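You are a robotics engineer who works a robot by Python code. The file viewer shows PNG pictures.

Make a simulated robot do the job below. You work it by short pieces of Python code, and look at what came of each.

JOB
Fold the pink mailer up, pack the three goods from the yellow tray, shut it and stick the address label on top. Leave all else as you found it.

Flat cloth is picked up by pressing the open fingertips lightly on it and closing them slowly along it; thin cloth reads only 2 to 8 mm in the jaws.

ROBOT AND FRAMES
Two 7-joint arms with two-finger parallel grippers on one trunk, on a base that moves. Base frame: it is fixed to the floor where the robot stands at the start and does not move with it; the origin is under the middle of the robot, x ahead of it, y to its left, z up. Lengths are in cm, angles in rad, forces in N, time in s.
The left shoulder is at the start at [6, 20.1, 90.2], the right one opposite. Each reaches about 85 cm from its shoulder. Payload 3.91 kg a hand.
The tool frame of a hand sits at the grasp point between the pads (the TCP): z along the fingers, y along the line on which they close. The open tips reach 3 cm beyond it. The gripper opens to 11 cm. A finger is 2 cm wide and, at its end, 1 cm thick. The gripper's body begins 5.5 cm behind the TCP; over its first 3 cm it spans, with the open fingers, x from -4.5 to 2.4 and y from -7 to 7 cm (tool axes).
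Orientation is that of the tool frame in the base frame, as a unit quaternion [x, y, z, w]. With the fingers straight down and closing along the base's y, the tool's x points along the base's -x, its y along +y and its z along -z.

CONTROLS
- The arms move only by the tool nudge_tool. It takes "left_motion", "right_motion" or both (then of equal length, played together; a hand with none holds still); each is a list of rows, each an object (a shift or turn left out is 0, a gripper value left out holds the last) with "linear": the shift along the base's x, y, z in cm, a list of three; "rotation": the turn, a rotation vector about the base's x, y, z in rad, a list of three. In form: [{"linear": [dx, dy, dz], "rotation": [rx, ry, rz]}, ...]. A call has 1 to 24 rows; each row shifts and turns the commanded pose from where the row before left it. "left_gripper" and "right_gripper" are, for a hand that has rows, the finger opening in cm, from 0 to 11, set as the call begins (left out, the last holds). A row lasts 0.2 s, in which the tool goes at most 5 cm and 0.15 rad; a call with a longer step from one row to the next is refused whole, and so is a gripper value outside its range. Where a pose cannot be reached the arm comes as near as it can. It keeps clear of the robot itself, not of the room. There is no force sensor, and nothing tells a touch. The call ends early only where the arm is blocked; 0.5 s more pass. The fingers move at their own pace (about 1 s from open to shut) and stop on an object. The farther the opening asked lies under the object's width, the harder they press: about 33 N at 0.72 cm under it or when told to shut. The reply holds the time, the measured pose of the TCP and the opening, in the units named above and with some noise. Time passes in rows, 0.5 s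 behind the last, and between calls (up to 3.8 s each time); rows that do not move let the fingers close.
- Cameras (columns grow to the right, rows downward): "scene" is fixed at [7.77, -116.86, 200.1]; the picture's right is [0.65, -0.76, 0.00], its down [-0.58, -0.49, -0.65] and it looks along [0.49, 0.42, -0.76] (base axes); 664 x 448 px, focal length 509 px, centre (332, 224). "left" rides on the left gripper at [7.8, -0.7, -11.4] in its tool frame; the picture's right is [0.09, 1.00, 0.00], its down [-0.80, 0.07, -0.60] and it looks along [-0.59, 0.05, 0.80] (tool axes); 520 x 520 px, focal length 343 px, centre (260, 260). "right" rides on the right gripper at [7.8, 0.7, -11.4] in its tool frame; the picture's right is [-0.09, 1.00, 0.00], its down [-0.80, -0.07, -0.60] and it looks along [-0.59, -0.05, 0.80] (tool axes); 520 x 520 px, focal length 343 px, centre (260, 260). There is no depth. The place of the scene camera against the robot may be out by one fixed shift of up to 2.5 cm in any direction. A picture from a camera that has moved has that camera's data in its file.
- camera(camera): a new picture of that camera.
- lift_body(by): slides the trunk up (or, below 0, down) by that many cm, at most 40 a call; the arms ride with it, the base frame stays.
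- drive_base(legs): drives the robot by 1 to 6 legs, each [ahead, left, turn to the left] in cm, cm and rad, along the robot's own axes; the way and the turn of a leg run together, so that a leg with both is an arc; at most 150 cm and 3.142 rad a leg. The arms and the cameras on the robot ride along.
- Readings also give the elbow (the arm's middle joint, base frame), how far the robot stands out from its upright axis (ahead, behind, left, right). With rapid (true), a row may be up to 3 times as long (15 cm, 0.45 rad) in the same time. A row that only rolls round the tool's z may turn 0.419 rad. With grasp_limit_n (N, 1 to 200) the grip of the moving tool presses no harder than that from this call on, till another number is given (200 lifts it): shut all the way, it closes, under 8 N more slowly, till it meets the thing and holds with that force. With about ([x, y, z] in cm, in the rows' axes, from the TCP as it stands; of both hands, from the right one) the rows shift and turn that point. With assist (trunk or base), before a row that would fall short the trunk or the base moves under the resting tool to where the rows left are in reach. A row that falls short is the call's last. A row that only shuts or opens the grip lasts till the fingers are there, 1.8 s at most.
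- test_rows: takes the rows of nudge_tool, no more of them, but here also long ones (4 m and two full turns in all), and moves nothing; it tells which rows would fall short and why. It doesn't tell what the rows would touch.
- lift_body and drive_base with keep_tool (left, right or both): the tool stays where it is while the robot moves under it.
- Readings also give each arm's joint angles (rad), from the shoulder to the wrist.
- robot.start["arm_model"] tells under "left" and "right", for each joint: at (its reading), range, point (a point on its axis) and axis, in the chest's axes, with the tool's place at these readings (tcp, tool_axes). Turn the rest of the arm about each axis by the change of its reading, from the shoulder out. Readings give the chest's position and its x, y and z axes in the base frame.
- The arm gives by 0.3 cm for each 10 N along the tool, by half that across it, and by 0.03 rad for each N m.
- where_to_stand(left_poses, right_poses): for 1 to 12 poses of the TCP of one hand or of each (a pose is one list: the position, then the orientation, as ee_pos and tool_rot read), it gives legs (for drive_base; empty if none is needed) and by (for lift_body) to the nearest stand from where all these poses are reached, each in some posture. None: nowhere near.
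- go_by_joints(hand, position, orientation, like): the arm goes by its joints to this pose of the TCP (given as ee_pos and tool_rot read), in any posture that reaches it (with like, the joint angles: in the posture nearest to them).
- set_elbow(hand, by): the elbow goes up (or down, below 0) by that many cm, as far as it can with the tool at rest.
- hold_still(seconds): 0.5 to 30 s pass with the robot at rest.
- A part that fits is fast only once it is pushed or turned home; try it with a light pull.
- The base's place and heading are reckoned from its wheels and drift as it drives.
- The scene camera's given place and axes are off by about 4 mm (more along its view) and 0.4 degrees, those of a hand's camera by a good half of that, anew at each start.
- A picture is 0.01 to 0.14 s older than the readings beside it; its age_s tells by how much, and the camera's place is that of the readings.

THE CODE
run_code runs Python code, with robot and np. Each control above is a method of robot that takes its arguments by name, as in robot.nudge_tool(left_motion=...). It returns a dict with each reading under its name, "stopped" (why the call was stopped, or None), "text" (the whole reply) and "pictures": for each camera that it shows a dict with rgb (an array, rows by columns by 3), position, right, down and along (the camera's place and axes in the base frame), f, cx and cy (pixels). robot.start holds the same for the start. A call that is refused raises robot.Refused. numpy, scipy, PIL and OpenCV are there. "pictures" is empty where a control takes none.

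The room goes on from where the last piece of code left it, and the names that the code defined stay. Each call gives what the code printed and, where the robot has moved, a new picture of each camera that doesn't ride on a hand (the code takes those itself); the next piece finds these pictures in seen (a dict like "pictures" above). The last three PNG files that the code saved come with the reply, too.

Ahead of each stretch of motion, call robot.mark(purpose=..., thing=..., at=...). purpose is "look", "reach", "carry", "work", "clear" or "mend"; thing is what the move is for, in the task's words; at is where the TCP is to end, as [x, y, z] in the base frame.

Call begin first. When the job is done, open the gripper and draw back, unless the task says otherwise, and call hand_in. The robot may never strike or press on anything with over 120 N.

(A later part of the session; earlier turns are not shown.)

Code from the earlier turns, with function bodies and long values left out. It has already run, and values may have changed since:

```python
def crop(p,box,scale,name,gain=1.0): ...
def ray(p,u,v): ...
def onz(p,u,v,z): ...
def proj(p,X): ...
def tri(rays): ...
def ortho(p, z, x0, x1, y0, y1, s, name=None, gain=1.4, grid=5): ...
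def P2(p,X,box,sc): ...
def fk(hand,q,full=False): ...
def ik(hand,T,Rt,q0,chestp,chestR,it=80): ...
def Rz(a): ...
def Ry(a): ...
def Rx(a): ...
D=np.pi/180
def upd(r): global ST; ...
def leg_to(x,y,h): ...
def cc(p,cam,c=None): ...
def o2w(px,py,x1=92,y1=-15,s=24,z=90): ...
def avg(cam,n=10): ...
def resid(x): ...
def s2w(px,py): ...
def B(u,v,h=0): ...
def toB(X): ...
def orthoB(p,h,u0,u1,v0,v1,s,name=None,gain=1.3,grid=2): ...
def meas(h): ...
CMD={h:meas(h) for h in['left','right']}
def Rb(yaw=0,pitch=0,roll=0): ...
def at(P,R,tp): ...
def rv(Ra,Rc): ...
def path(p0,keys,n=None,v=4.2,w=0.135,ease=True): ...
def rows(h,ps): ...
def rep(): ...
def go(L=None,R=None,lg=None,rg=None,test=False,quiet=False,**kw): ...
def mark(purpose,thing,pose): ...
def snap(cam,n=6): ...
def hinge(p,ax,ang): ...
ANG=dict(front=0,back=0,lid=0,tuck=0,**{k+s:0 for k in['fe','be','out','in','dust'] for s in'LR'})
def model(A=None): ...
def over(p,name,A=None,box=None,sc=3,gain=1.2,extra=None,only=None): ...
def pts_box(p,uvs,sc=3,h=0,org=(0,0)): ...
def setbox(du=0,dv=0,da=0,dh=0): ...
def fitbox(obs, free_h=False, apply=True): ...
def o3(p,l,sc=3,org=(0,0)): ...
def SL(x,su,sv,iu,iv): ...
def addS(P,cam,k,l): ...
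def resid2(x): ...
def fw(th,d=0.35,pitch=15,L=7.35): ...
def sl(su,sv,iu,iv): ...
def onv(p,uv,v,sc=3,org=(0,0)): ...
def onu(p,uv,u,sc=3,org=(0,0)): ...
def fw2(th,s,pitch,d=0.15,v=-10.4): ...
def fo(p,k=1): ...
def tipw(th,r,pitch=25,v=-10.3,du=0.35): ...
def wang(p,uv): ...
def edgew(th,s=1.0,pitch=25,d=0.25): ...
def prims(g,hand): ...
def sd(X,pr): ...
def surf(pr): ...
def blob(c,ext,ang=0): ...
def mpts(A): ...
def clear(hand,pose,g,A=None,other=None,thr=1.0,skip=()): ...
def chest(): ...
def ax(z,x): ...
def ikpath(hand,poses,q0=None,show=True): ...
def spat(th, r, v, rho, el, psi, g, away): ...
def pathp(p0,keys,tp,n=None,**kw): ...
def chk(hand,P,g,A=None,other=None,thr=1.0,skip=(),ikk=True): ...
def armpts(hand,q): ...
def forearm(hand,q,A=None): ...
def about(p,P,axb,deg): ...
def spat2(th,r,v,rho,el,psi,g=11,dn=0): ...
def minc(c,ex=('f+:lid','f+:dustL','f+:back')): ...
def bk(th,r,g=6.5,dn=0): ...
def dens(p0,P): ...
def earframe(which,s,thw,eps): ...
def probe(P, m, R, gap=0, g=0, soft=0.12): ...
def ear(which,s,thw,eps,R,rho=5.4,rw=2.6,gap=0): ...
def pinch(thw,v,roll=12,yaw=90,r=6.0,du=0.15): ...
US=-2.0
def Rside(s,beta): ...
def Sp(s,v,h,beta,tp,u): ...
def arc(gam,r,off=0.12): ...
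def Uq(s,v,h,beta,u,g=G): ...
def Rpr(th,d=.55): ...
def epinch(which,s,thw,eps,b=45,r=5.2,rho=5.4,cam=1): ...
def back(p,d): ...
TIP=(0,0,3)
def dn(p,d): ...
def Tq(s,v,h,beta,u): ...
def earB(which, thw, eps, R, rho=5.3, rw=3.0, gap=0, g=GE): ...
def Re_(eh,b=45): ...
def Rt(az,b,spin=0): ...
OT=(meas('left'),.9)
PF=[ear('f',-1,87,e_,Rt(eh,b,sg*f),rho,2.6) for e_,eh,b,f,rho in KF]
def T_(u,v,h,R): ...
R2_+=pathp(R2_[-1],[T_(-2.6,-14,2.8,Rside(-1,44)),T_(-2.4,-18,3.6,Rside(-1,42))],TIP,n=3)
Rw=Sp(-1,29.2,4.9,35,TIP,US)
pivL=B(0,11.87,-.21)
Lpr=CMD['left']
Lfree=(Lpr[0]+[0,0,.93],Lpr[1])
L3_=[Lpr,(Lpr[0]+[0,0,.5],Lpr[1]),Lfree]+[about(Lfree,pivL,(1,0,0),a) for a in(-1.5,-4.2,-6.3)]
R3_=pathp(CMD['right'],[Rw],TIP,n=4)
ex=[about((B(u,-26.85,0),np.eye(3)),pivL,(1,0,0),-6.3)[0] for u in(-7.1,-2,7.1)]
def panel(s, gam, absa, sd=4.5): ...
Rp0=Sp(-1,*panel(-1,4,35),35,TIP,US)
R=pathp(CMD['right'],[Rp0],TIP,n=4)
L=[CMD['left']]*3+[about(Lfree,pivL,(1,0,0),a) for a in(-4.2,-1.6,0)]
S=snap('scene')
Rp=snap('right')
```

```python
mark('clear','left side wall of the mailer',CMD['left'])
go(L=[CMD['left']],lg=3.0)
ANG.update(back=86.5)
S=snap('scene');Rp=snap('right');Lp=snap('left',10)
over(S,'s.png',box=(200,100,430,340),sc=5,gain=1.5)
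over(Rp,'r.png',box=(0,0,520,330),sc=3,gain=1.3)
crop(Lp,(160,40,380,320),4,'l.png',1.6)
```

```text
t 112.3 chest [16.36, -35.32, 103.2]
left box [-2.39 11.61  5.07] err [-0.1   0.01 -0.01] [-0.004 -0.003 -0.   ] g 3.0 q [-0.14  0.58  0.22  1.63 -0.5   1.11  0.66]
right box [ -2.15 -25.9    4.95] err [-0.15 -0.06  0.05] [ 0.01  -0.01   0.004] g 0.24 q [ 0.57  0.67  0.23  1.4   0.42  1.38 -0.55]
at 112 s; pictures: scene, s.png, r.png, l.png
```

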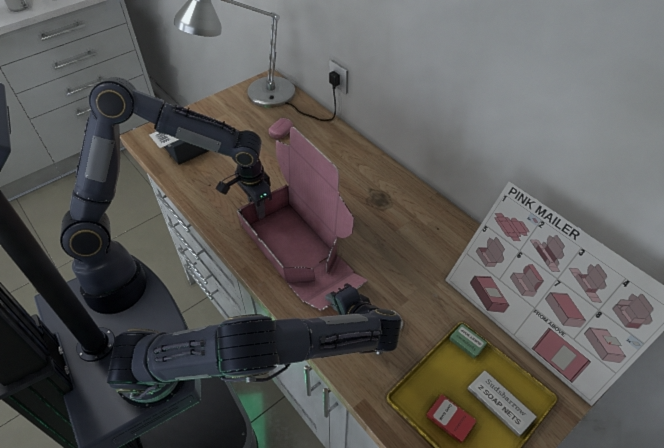

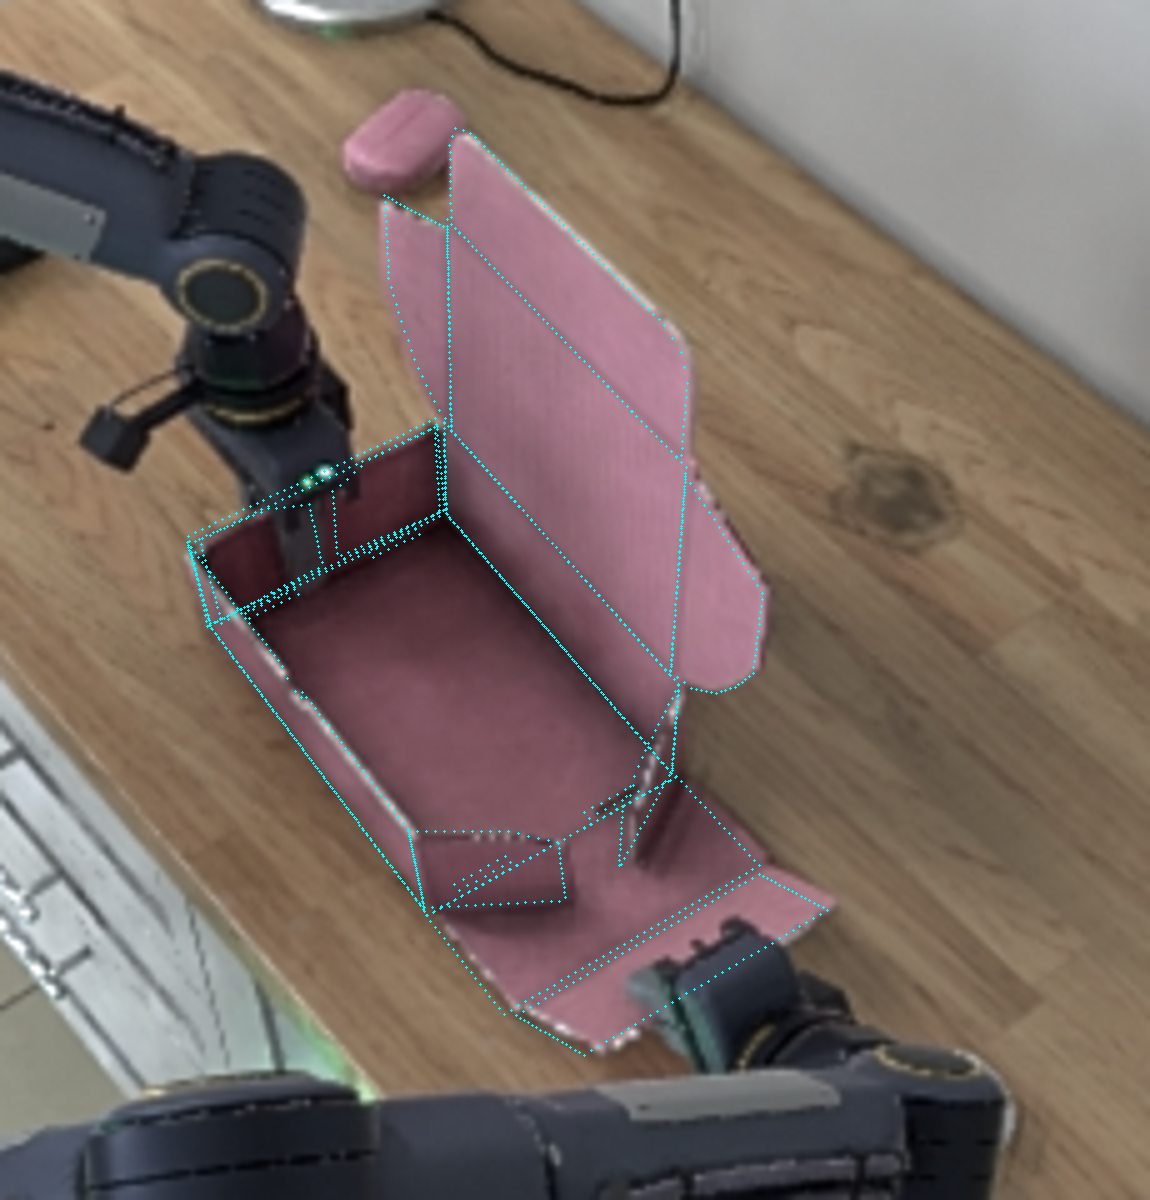

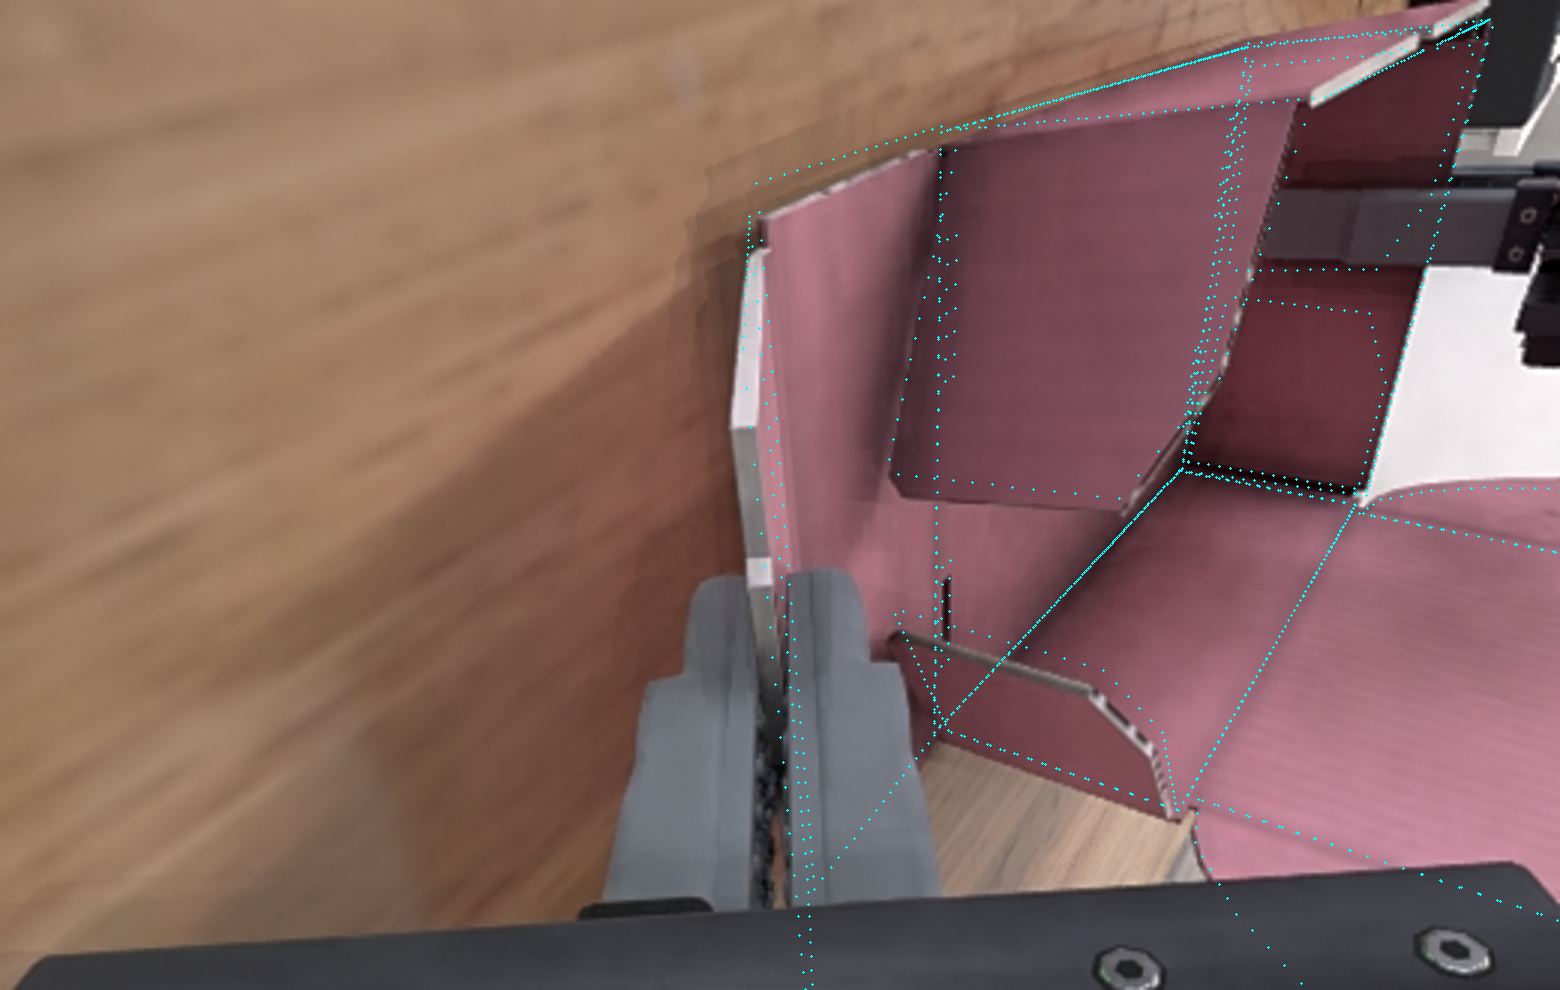

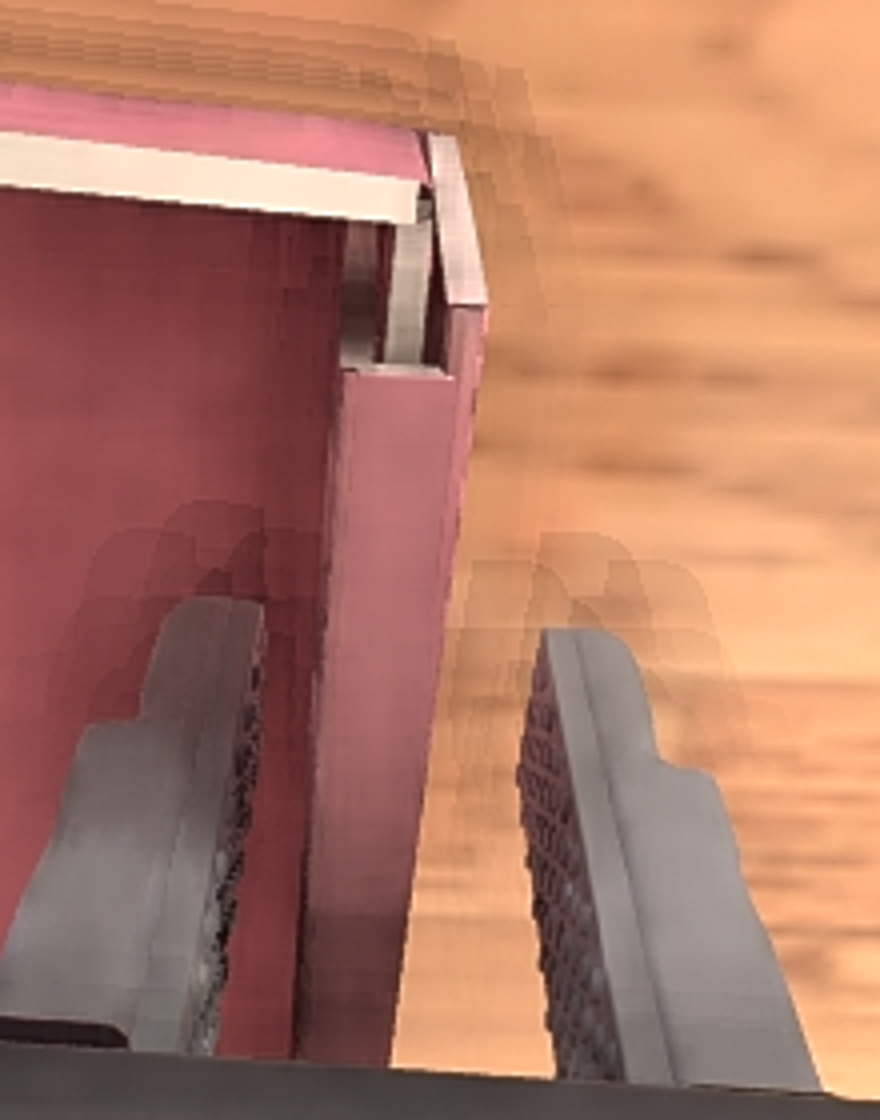

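```python
obs=o3(Rp,[((768,219),(-7.75,-19.15,.52)),((941,149),(-7.72,-11.7,0)),((947,579),(2.44,-11.1,0)),((1186,470),(7.55,11.1,0))])+o3(Lp,[((452,135),(-7.75,11.87,-.1))],sc=4,org=(160,40))
fitbox(obs);ANG.update(back=86.5,front=87,beR=55,feR=57)
over(Rp,'r.png',box=(0,0,520,330),sc=3,gain=1.3)
rep()
ORr=(meas('right'),.25)
UE=0.25
def Lt(u,v,h,yaw=-90,roll=0,pitch=0): return at(B(u,v,h),Rb(yaw,pitch,roll),TIP)
c=CMD['left'];c0=toB(c[0]+c[1]@TIP)
for yw in(-90,90):
    P=pathp(c,[Lt(c0[0],c0[1],6,0),Lt(-2.3,10.6,8.9,yw*.06),Lt(-1.5,2,9.6,yw*.35),Lt(-.5,-10,9.2,yw*.7),Lt(UE,-16.8,7.6,yw*.93),Lt(UE,-17.4,4.5,yw),Lt(UE,-17.0,1.6,yw)],TIP)
    print(yw,len(P));chk('left',P,3.0,None,ORr);print(forearm('left',ikpath('left',P)[-1][0])[:2])
```

```text
shift [ 0.158 -0.031  0.02   0.   ] res [-0.22  0.06 -0.06  0.04  0.01 -0.09 -0.31 -0.05  0.21  0.01  0.  ]
left box [-2.32 11.69  5.07] err [-0.1   0.01 -0.01] [-0.004 -0.002 -0.   ] g 3.0 q [-0.14  0.58  0.22  1.63 -0.5   1.11  0.66]
right box [ -2.83 -25.82   4.95] err [-0.15 -0.05  0.05] [ 0.01  -0.01   0.004] g 0.24 q [ 0.57  0.67  0.23  1.4   0.42  1.38 -0.55]
-90 14
12 0.0 [-0.56  1.26  0.51  0.68 -0.73  1.56 -0.59] {'f-:feR': 1.0, 'f+:beR': 0.8}
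13 0.0 [-0.54  1.26  0.51  0.74 -0.73  1.5  -0.57] {'f-:feR': 0.6, 'f+:beR': 0.4}
(array([-16.7,   9.1,  27.2]), array([  0.3, -17. ,  25.1]))
90 14
12 0.0 [-0.72  1.22 -0.    0.68 -0.26  1.48  2.4 ] {'f+:feR': 1.0, 'f-:beR': 0.8}
13 0.0 [-0.71  1.22 -0.01  0.74 -0.26  1.42  2.41] {'f+:feR': 0.6, 'f-:beR': 0.4, 'cam:HAND': 2.5}
(array([-20.4,   5.9,  29.9]), array([  0.3, -17. ,  25.1]))
at 112 s; pictures: r.png
```

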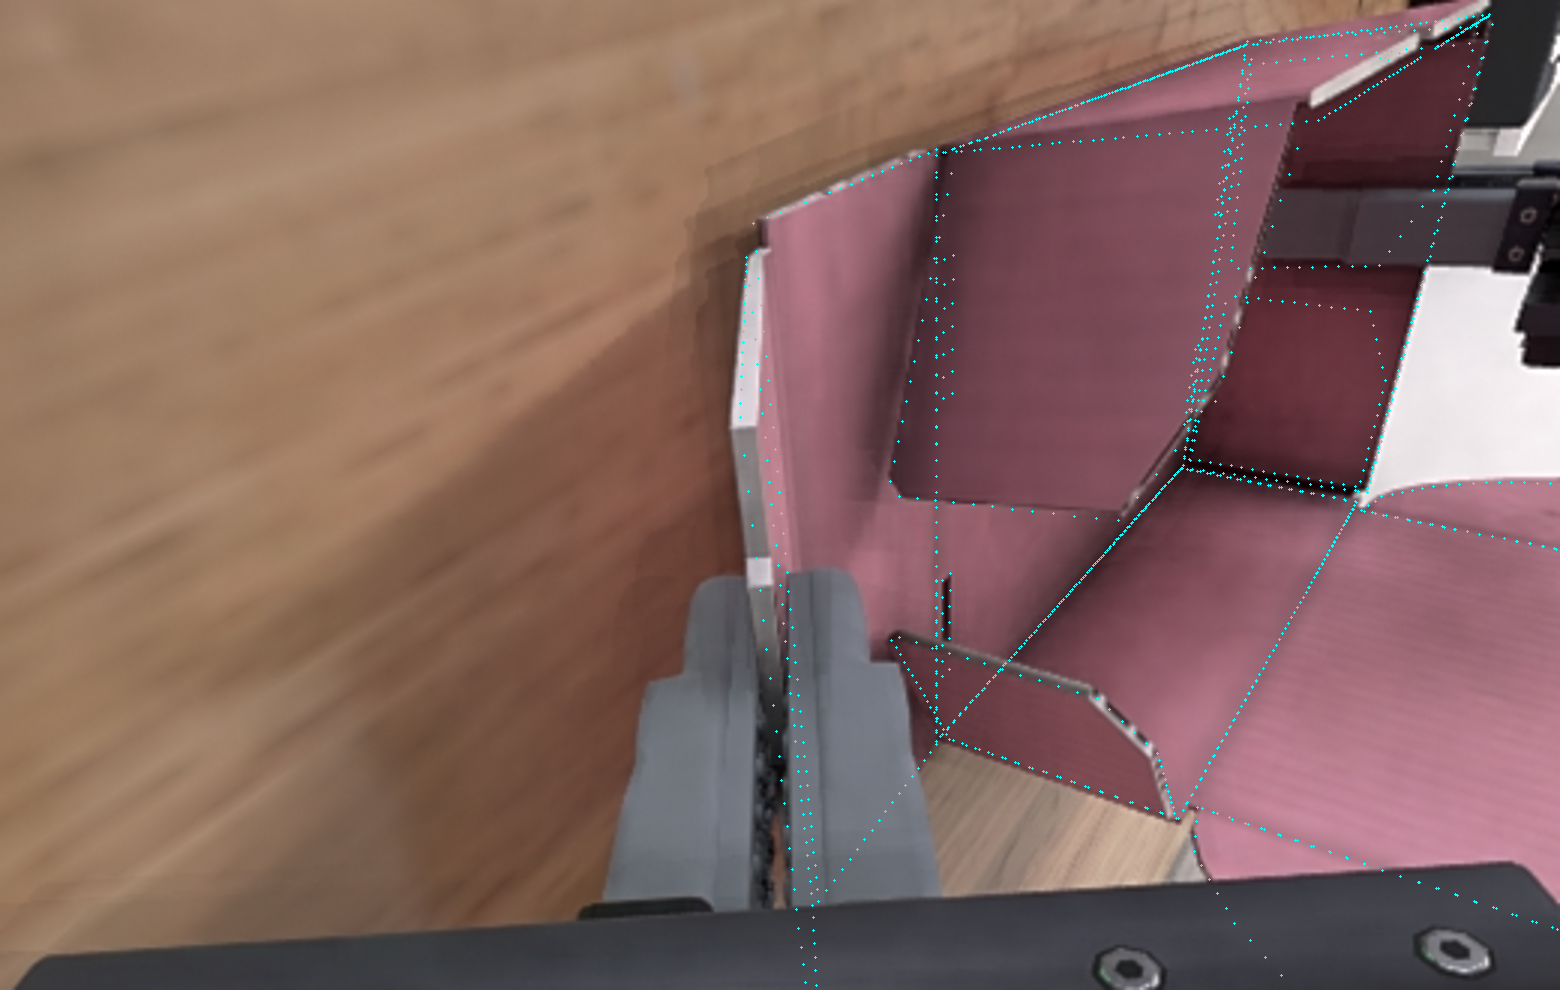

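```python
ANG.update(front=85.5);UE=0.15;yw=-90
P=pathp(c,[Lt(c0[0],c0[1],6,0),Lt(-2.3,10.6,8.9,yw*.06),Lt(-1.5,2,9.6,yw*.35),Lt(-.5,-10,9.2,yw*.7,-2),Lt(UE,-17.2,7.8,yw*.95,-4),Lt(UE,-17.9,4.6,yw,-4),Lt(UE,-17.3,1.9,yw,-3)],TIP,n=15)
chk('left',P,2.6,None,ORr)
P2=pathp(P[-1],[Lt(UE,-15,1.1,yw,-2),Lt(UE,-10.6,.3,yw,0)],TIP,n=4)
print(len(P),len(P2));go(L=P+P2,test=True)
mark('work','right ears of the mailer',P2[-1])
go(L=P+P2,lg=2.6)
ANG.update(beR=111,feR=111)
S=snap('scene');Rp=snap('right');Lp=snap('left')
over(S,'s.png',box=(200,100,430,340),sc=5,gain=1.5)
over(Rp,'r.png',box=(0,0,520,330),sc=2,gain=1.3)
over(Lp,'l.png',box=(0,0,520,330),sc=2,gain=1.3)
```

```text
0 0.0 [-0.15  0.56  0.23  1.58 -0.49  1.19  0.64] {'f-:inL': 0.8}
14 0.0 [-0.51  1.23  0.53  0.79 -0.72  1.45 -0.57] {'f-:feR': 0.7, 'f+:beR': 0.5}
15 4
every row is in reach
t 116.6 chest [16.41, -35.34, 103.16]
left box [  0.03 -10.62   3.33] err [-0.12 -0.02  0.03] [-0.     0.003 -0.004] g 2.58 q [-0.39  1.1   0.51  1.07 -0.73  1.37 -0.55]
right box [ -2.83 -25.83   4.93] err [-0.15 -0.06  0.03] [ 0.011 -0.008  0.005] g 0.24 q [ 0.56  0.66  0.23  1.4   0.43  1.38 -0.55]
at 117 s; pictures: scene, s.png, r.png, l.png
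```

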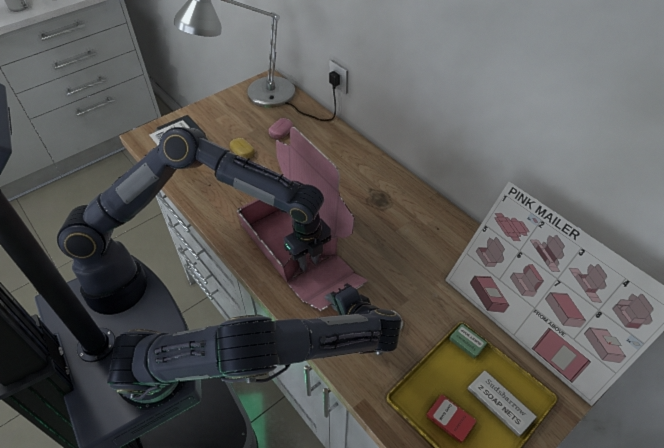

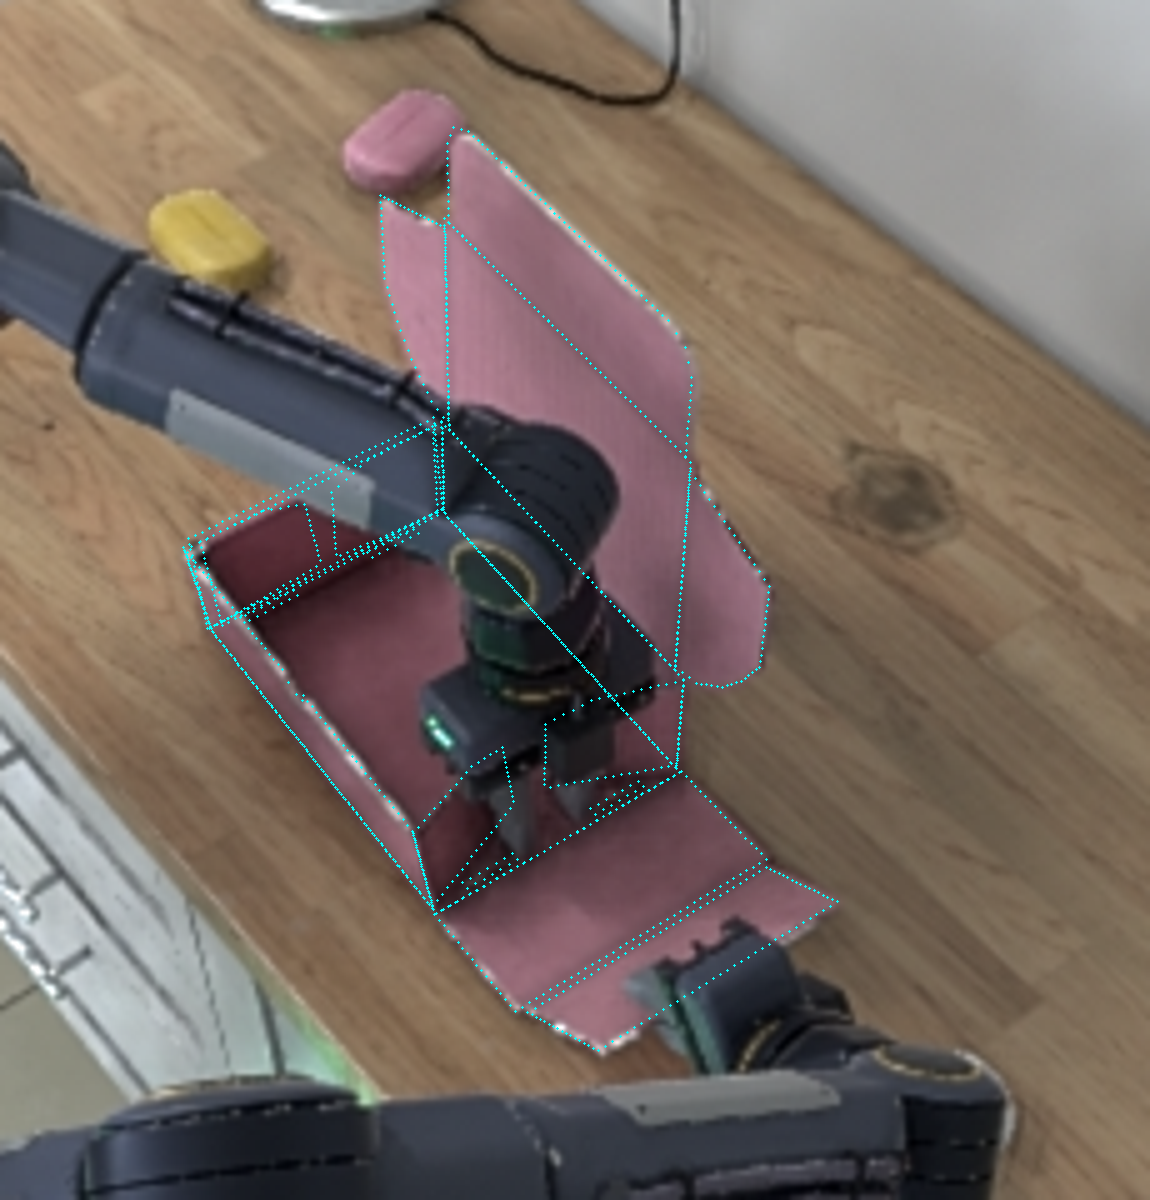

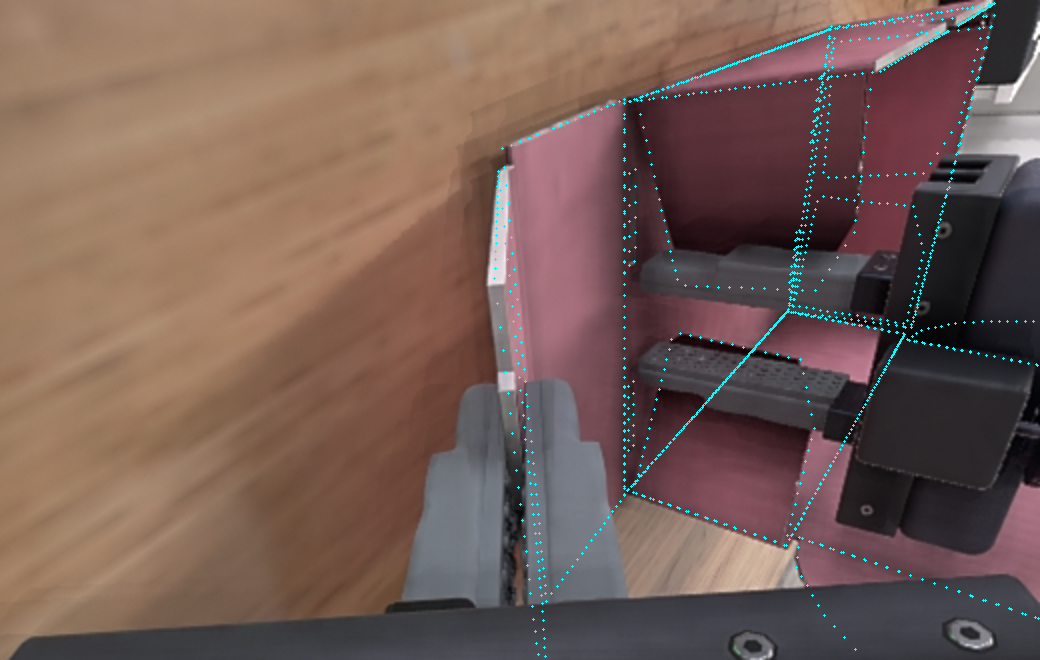

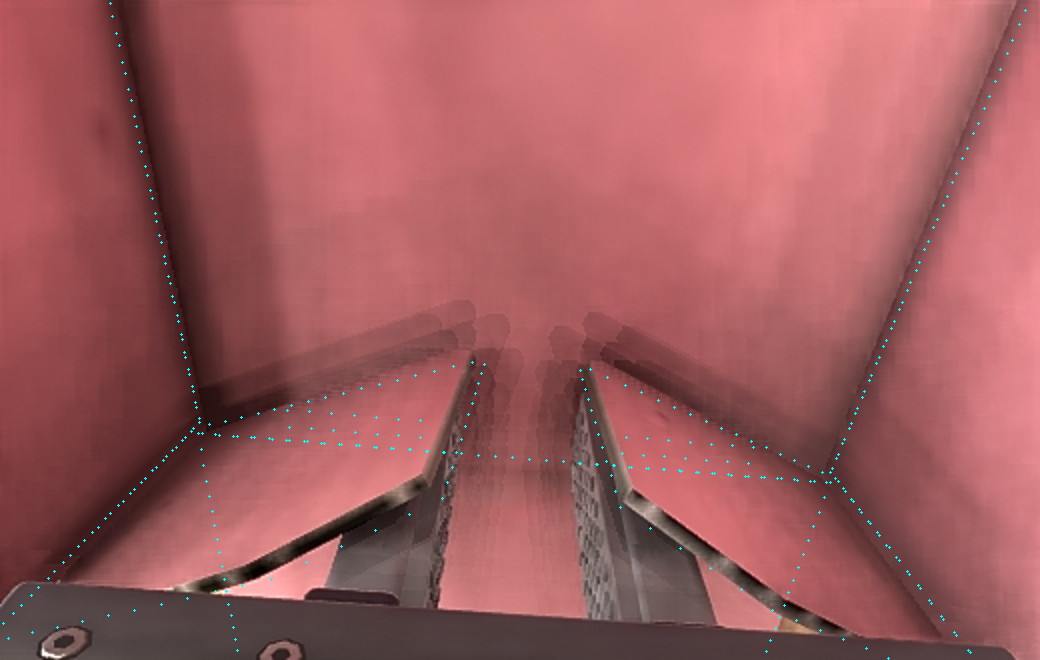

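```python
Rc=CMD['right'];UR=toB(Rc[0])[0]
def Rpan(gam,a):
    v,h=panel(-1,gam,a);return at(B(UR,-v,h),about(Rc,np.zeros(3),(1,0,0),-(a-35))[1],TIP)
print(toB(Rpan(4,35)[0])-toB(Rc[0]))
GA=[(8,36),(16,39),(26,43),(36,47),(45,52),(52,56),(56.5,59),(58,60)]
R=[Rpan(*k) for k in GA]
L=[Lt(UE,v,h) for v,h in[(-10.2,.16),(-9.6,.1),(-9.0,.1),(-8.3,.1),(-7.6,.1),(-6.9,.1),(-5.8,.1),(-3.5,.1),(-.3,.1),(2.3,.1),(3.4,-.1),(3.5,-.55),(3.5,-.85)]]
A=[{'outR':g_,'inR':a-g_,'beR':130,'feR':130} for g_,a in GA]
chk('left',L,2.6,A,(R,.25),skip=('beR','feR','floor'),thr=.0+.8);chk('right',R,.25,A,(L,2.6),skip=('inR',))
mark('work','right side wall of the mailer',R[-1])
go(L,R)
ANG.update(beR=82,feR=82,outR=58,inR=2)
S=snap('scene');Rp=snap('right');Lp=snap('left')
over(S,'s.png',box=(200,100,430,340),sc=5,gain=1.5)
over(Rp,'r.png',box=(0,0,520,330),sc=2,gain=1.3)
over(Lp,'l.png',box=(0,0,520,330),sc=2,gain=1.3)
```

```text
[-0.04981761 -0.07953486  0.        ]
0 0.0 [-0.38  1.1   0.5   1.07 -0.73  1.36 -0.56] {'f+:outR': 0.6, 'f-:outR': 0.6, 'f+:table': 0.4, 'f-:table': 0.4}
1 0.0 [-0.37  1.09  0.5   1.09 -0.73  1.35 -0.56] {'f+:table': 0.3, 'f-:table': 0.3}
2 0.0 [-0.36  1.07  0.5   1.11 -0.73  1.35 -0.56] {'f+:table': 0.3, 'f-:table': 0.3}
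3 0.0 [-0.34  1.06  0.5   1.13 -0.73  1.34 -0.56] {'f+:table': 0.3, 'f-:table': 0.3}
4 0.0 [-0.33  1.05  0.5   1.16 -0.73  1.33 -0.56] {'f+:table': 0.3, 'f-:table': 0.3}
5 0.0 [-0.31  1.03  0.51  1.18 -0.73  1.32 -0.57] {'f+:table': 0.3, 'f-:table': 0.3}
6 0.0 [-0.29  1.01  0.51  1.21 -0.73  1.31 -0.58] {'f+:table': 0.3, 'f-:table': 0.3}
7 0.0 [-0.24  0.96  0.51  1.27 -0.73  1.29 -0.59] {'f+:table': 0.3, 'f-:table': 0.3}
8 0.0 [-0.18  0.91  0.51  1.35 -0.73  1.26 -0.62] {'f+:table': 0.3, 'f-:table': 0.3}
9 0.0 [-0.12  0.86  0.51  1.41 -0.73  1.24 -0.66] {'f+:table': 0.3, 'f-:table': 0.3}
10 0.0 [-0.1   0.85  0.51  1.43 -0.73  1.23 -0.67] {'f+:table': 0.1, 'f-:table': 0.1}
11 0.0 [-0.09  0.85  0.51  1.43 -0.74  1.22 -0.67] {'f+:table': -0.3, 'f-:table': -0.3}
12 0.0 [-0.09  0.85  0.51  1.44 -0.74  1.21 -0.67] {'f+:table': -0.6, 'f-:table': -0.6}
7 0.0 [ 0.18  0.43  0.17  1.46  0.1   1.28 -0.1 ] {}
t 119.5 chest [16.45, -35.27, 103.24]
left box [0.02 2.83 3.37] err [-0.13 -0.67  1.22] [-0.034 -0.004 -0.001] g 2.59 q [-0.09  0.84  0.53  1.43 -0.72  1.22 -0.67]
right box [ -2.96 -19.27  12.68] err [-0.23  0.46 -0.49] [0.018 0.001 0.006] g 0.24 q [ 0.2   0.43  0.18  1.48  0.12  1.26 -0.11]
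at 119 s; pictures: scene, s.png, r.png, l.png
```

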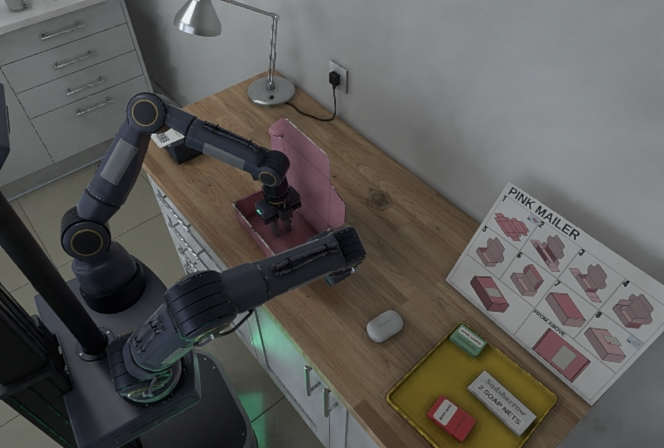

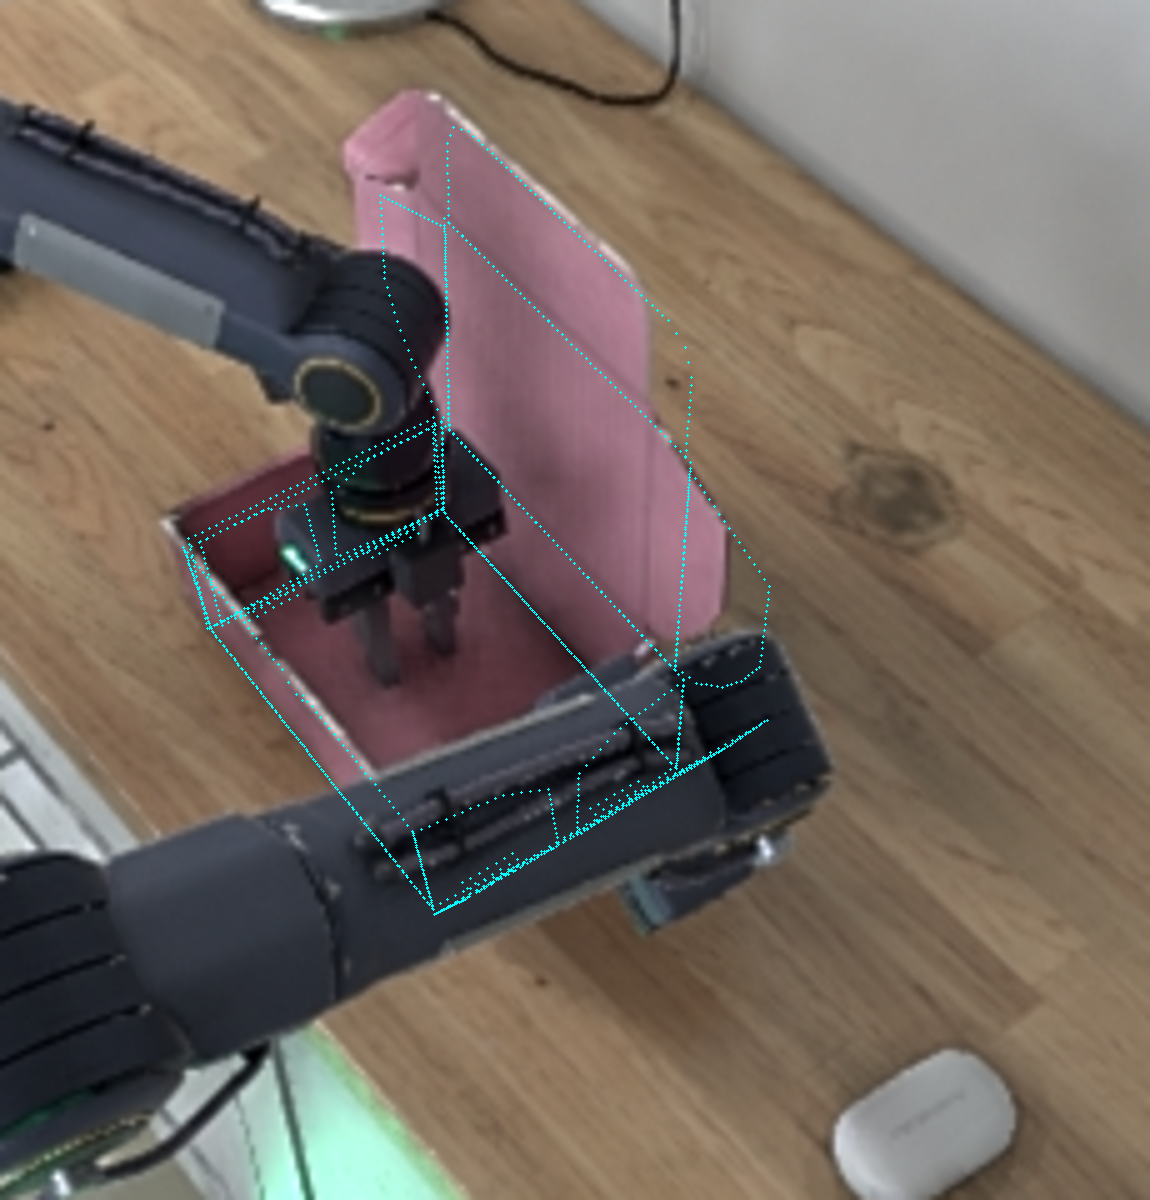

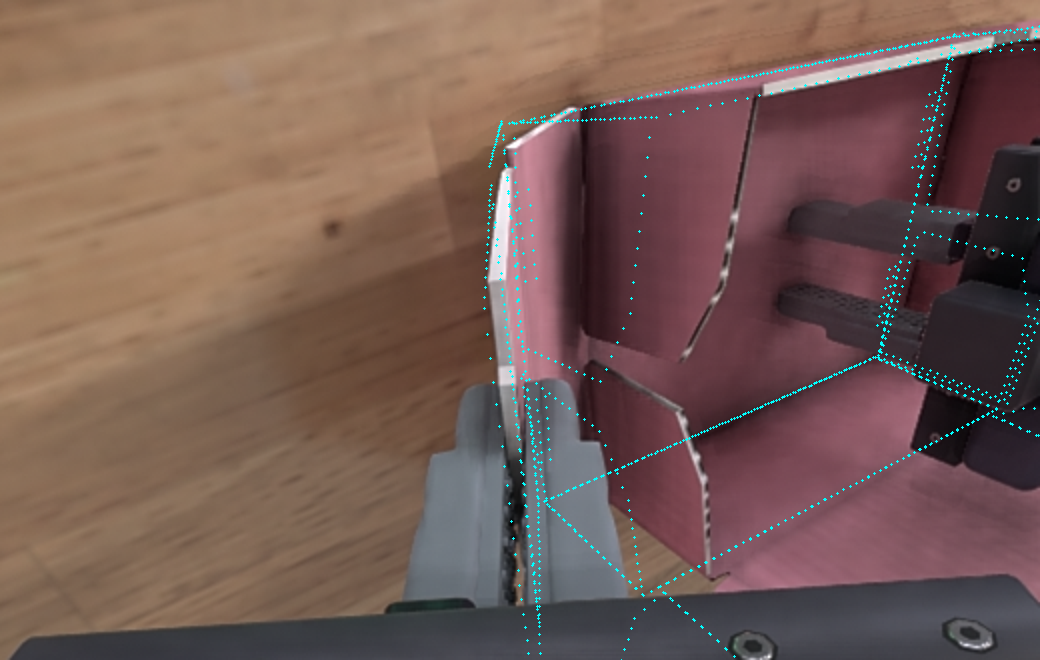

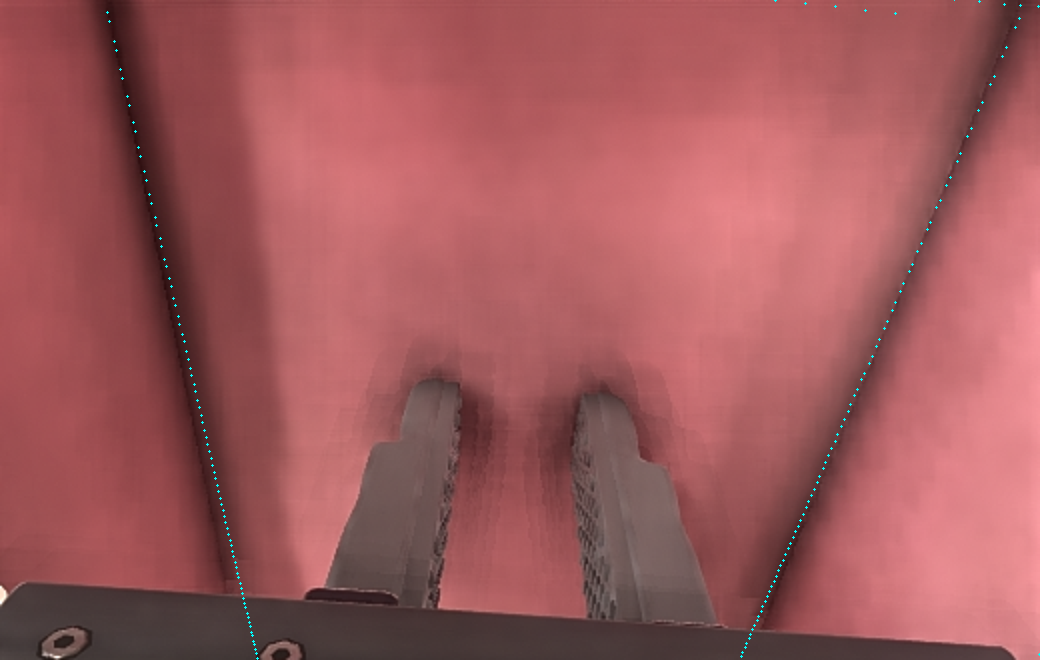

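```python
over(Rp,'r.png',box=(200,0,520,330),sc=4,gain=1.3,only=['zz'])
for n,uv,u in[('dc',(510,148),-7.75),('base',(577,108),-7.75),('ftop',(760,96),-8.1),('edge',(492,280),-7.1),('bwtop',(712,578),8.1),('innerLB',(906,311),7.5)]:
    print(n,onu(Rp,uv,u,sc=2).round(2))
for n,uv,u in[('FLtop',(163,515),-7.75),('lidTR',(650,418),8.9),('lidTL',(418,190),8.9)]:
    print(n,onu(S,uv,u,sc=5,org=(200,100)).round(2))
for h in('left','right'): T,R_=meas(h);print(h,toB(T+R_@TIP).round(2),toB(CMD[h][0]+CMD[h][1]@TIP).round(2))
```

```text
dc [ -7.75 -14.13   4.61]
base [-7.75 -8.95  0.25]
ftop [-8.1  -7.27  6.68]
edge [ -7.1  -18.78  11.83]
bwtop [ 8.1  -8.67  8.  ]
innerLB [ 7.5  18.18 -2.87]
FLtop [-7.75 14.85  6.62]
lidTR [ 8.9  -7.54 22.42]
lidTL [ 8.9  13.07 22.35]
left [0.03 2.73 0.37] [ 0.15  3.5  -0.85]
right [ -2.92 -17.73  10.11] [ -2.68 -18.23  10.58]
at 119 s; pictures: r.png
```

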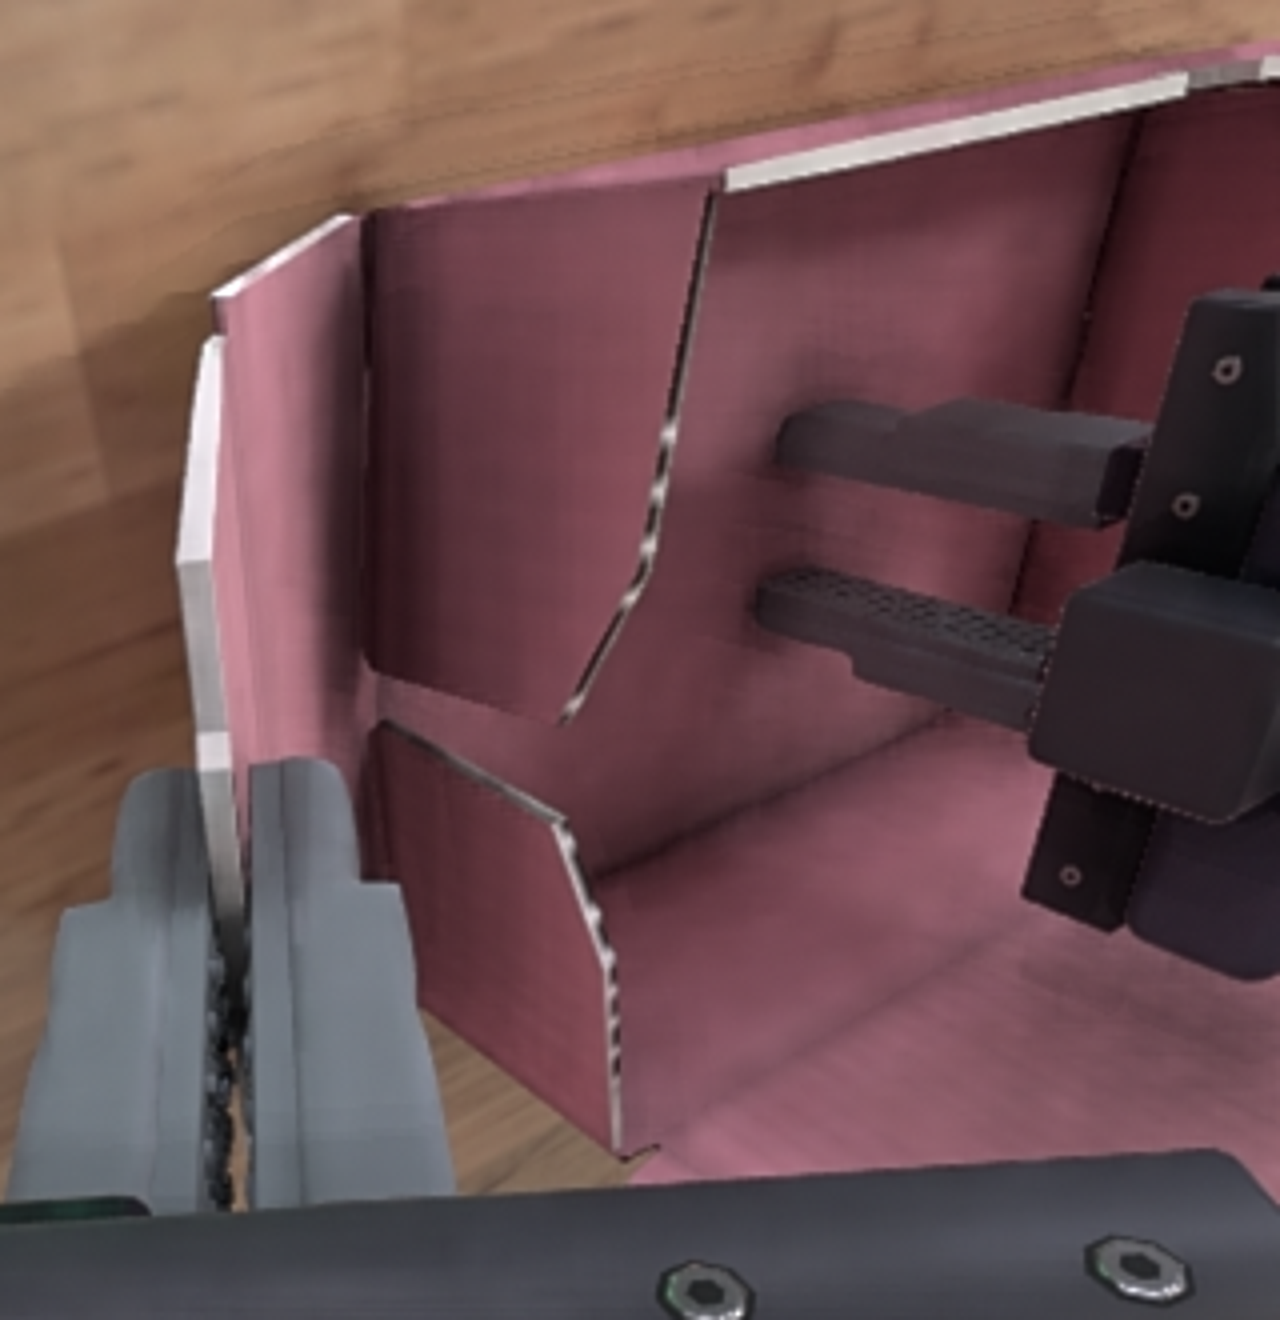

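```python
setbox(0,2.25)
R=pathp(CMD['right'],[Rpan(58,60)],TIP,n=3)
L=pathp(CMD['left'],[Lt(UE,.55,-.85)],TIP,n=3)
mark('mend','right side wall of the mailer',R[-1])
go(L,R)
S=snap('scene');Rp=snap('right');Lp=snap('left')
over(S,'s.png',box=(200,100,430,340),sc=5,gain=1.5)
over(Rp,'r.png',box=(200,0,520,330),sc=4,gain=1.3)
over(Lp,'l.png',box=(0,0,520,330),sc=2,gain=1.3)
```

```text
t 120.5 chest [16.44, -35.27, 103.23]
left box [0.07 0.38 2.96] err [-0.08 -0.17  0.81] [-0.006 -0.001 -0.001] g 2.59 q [-0.11  0.86  0.52  1.42 -0.74  1.23 -0.66]
right box [ -3.08 -19.85  12.95] err [-0.35 -0.12 -0.22] [-0.003  0.003  0.007] g 0.25 q [ 0.15  0.43  0.19  1.49  0.1   1.24 -0.06]
at 120 s; pictures: scene, s.png, r.png, l.png
```

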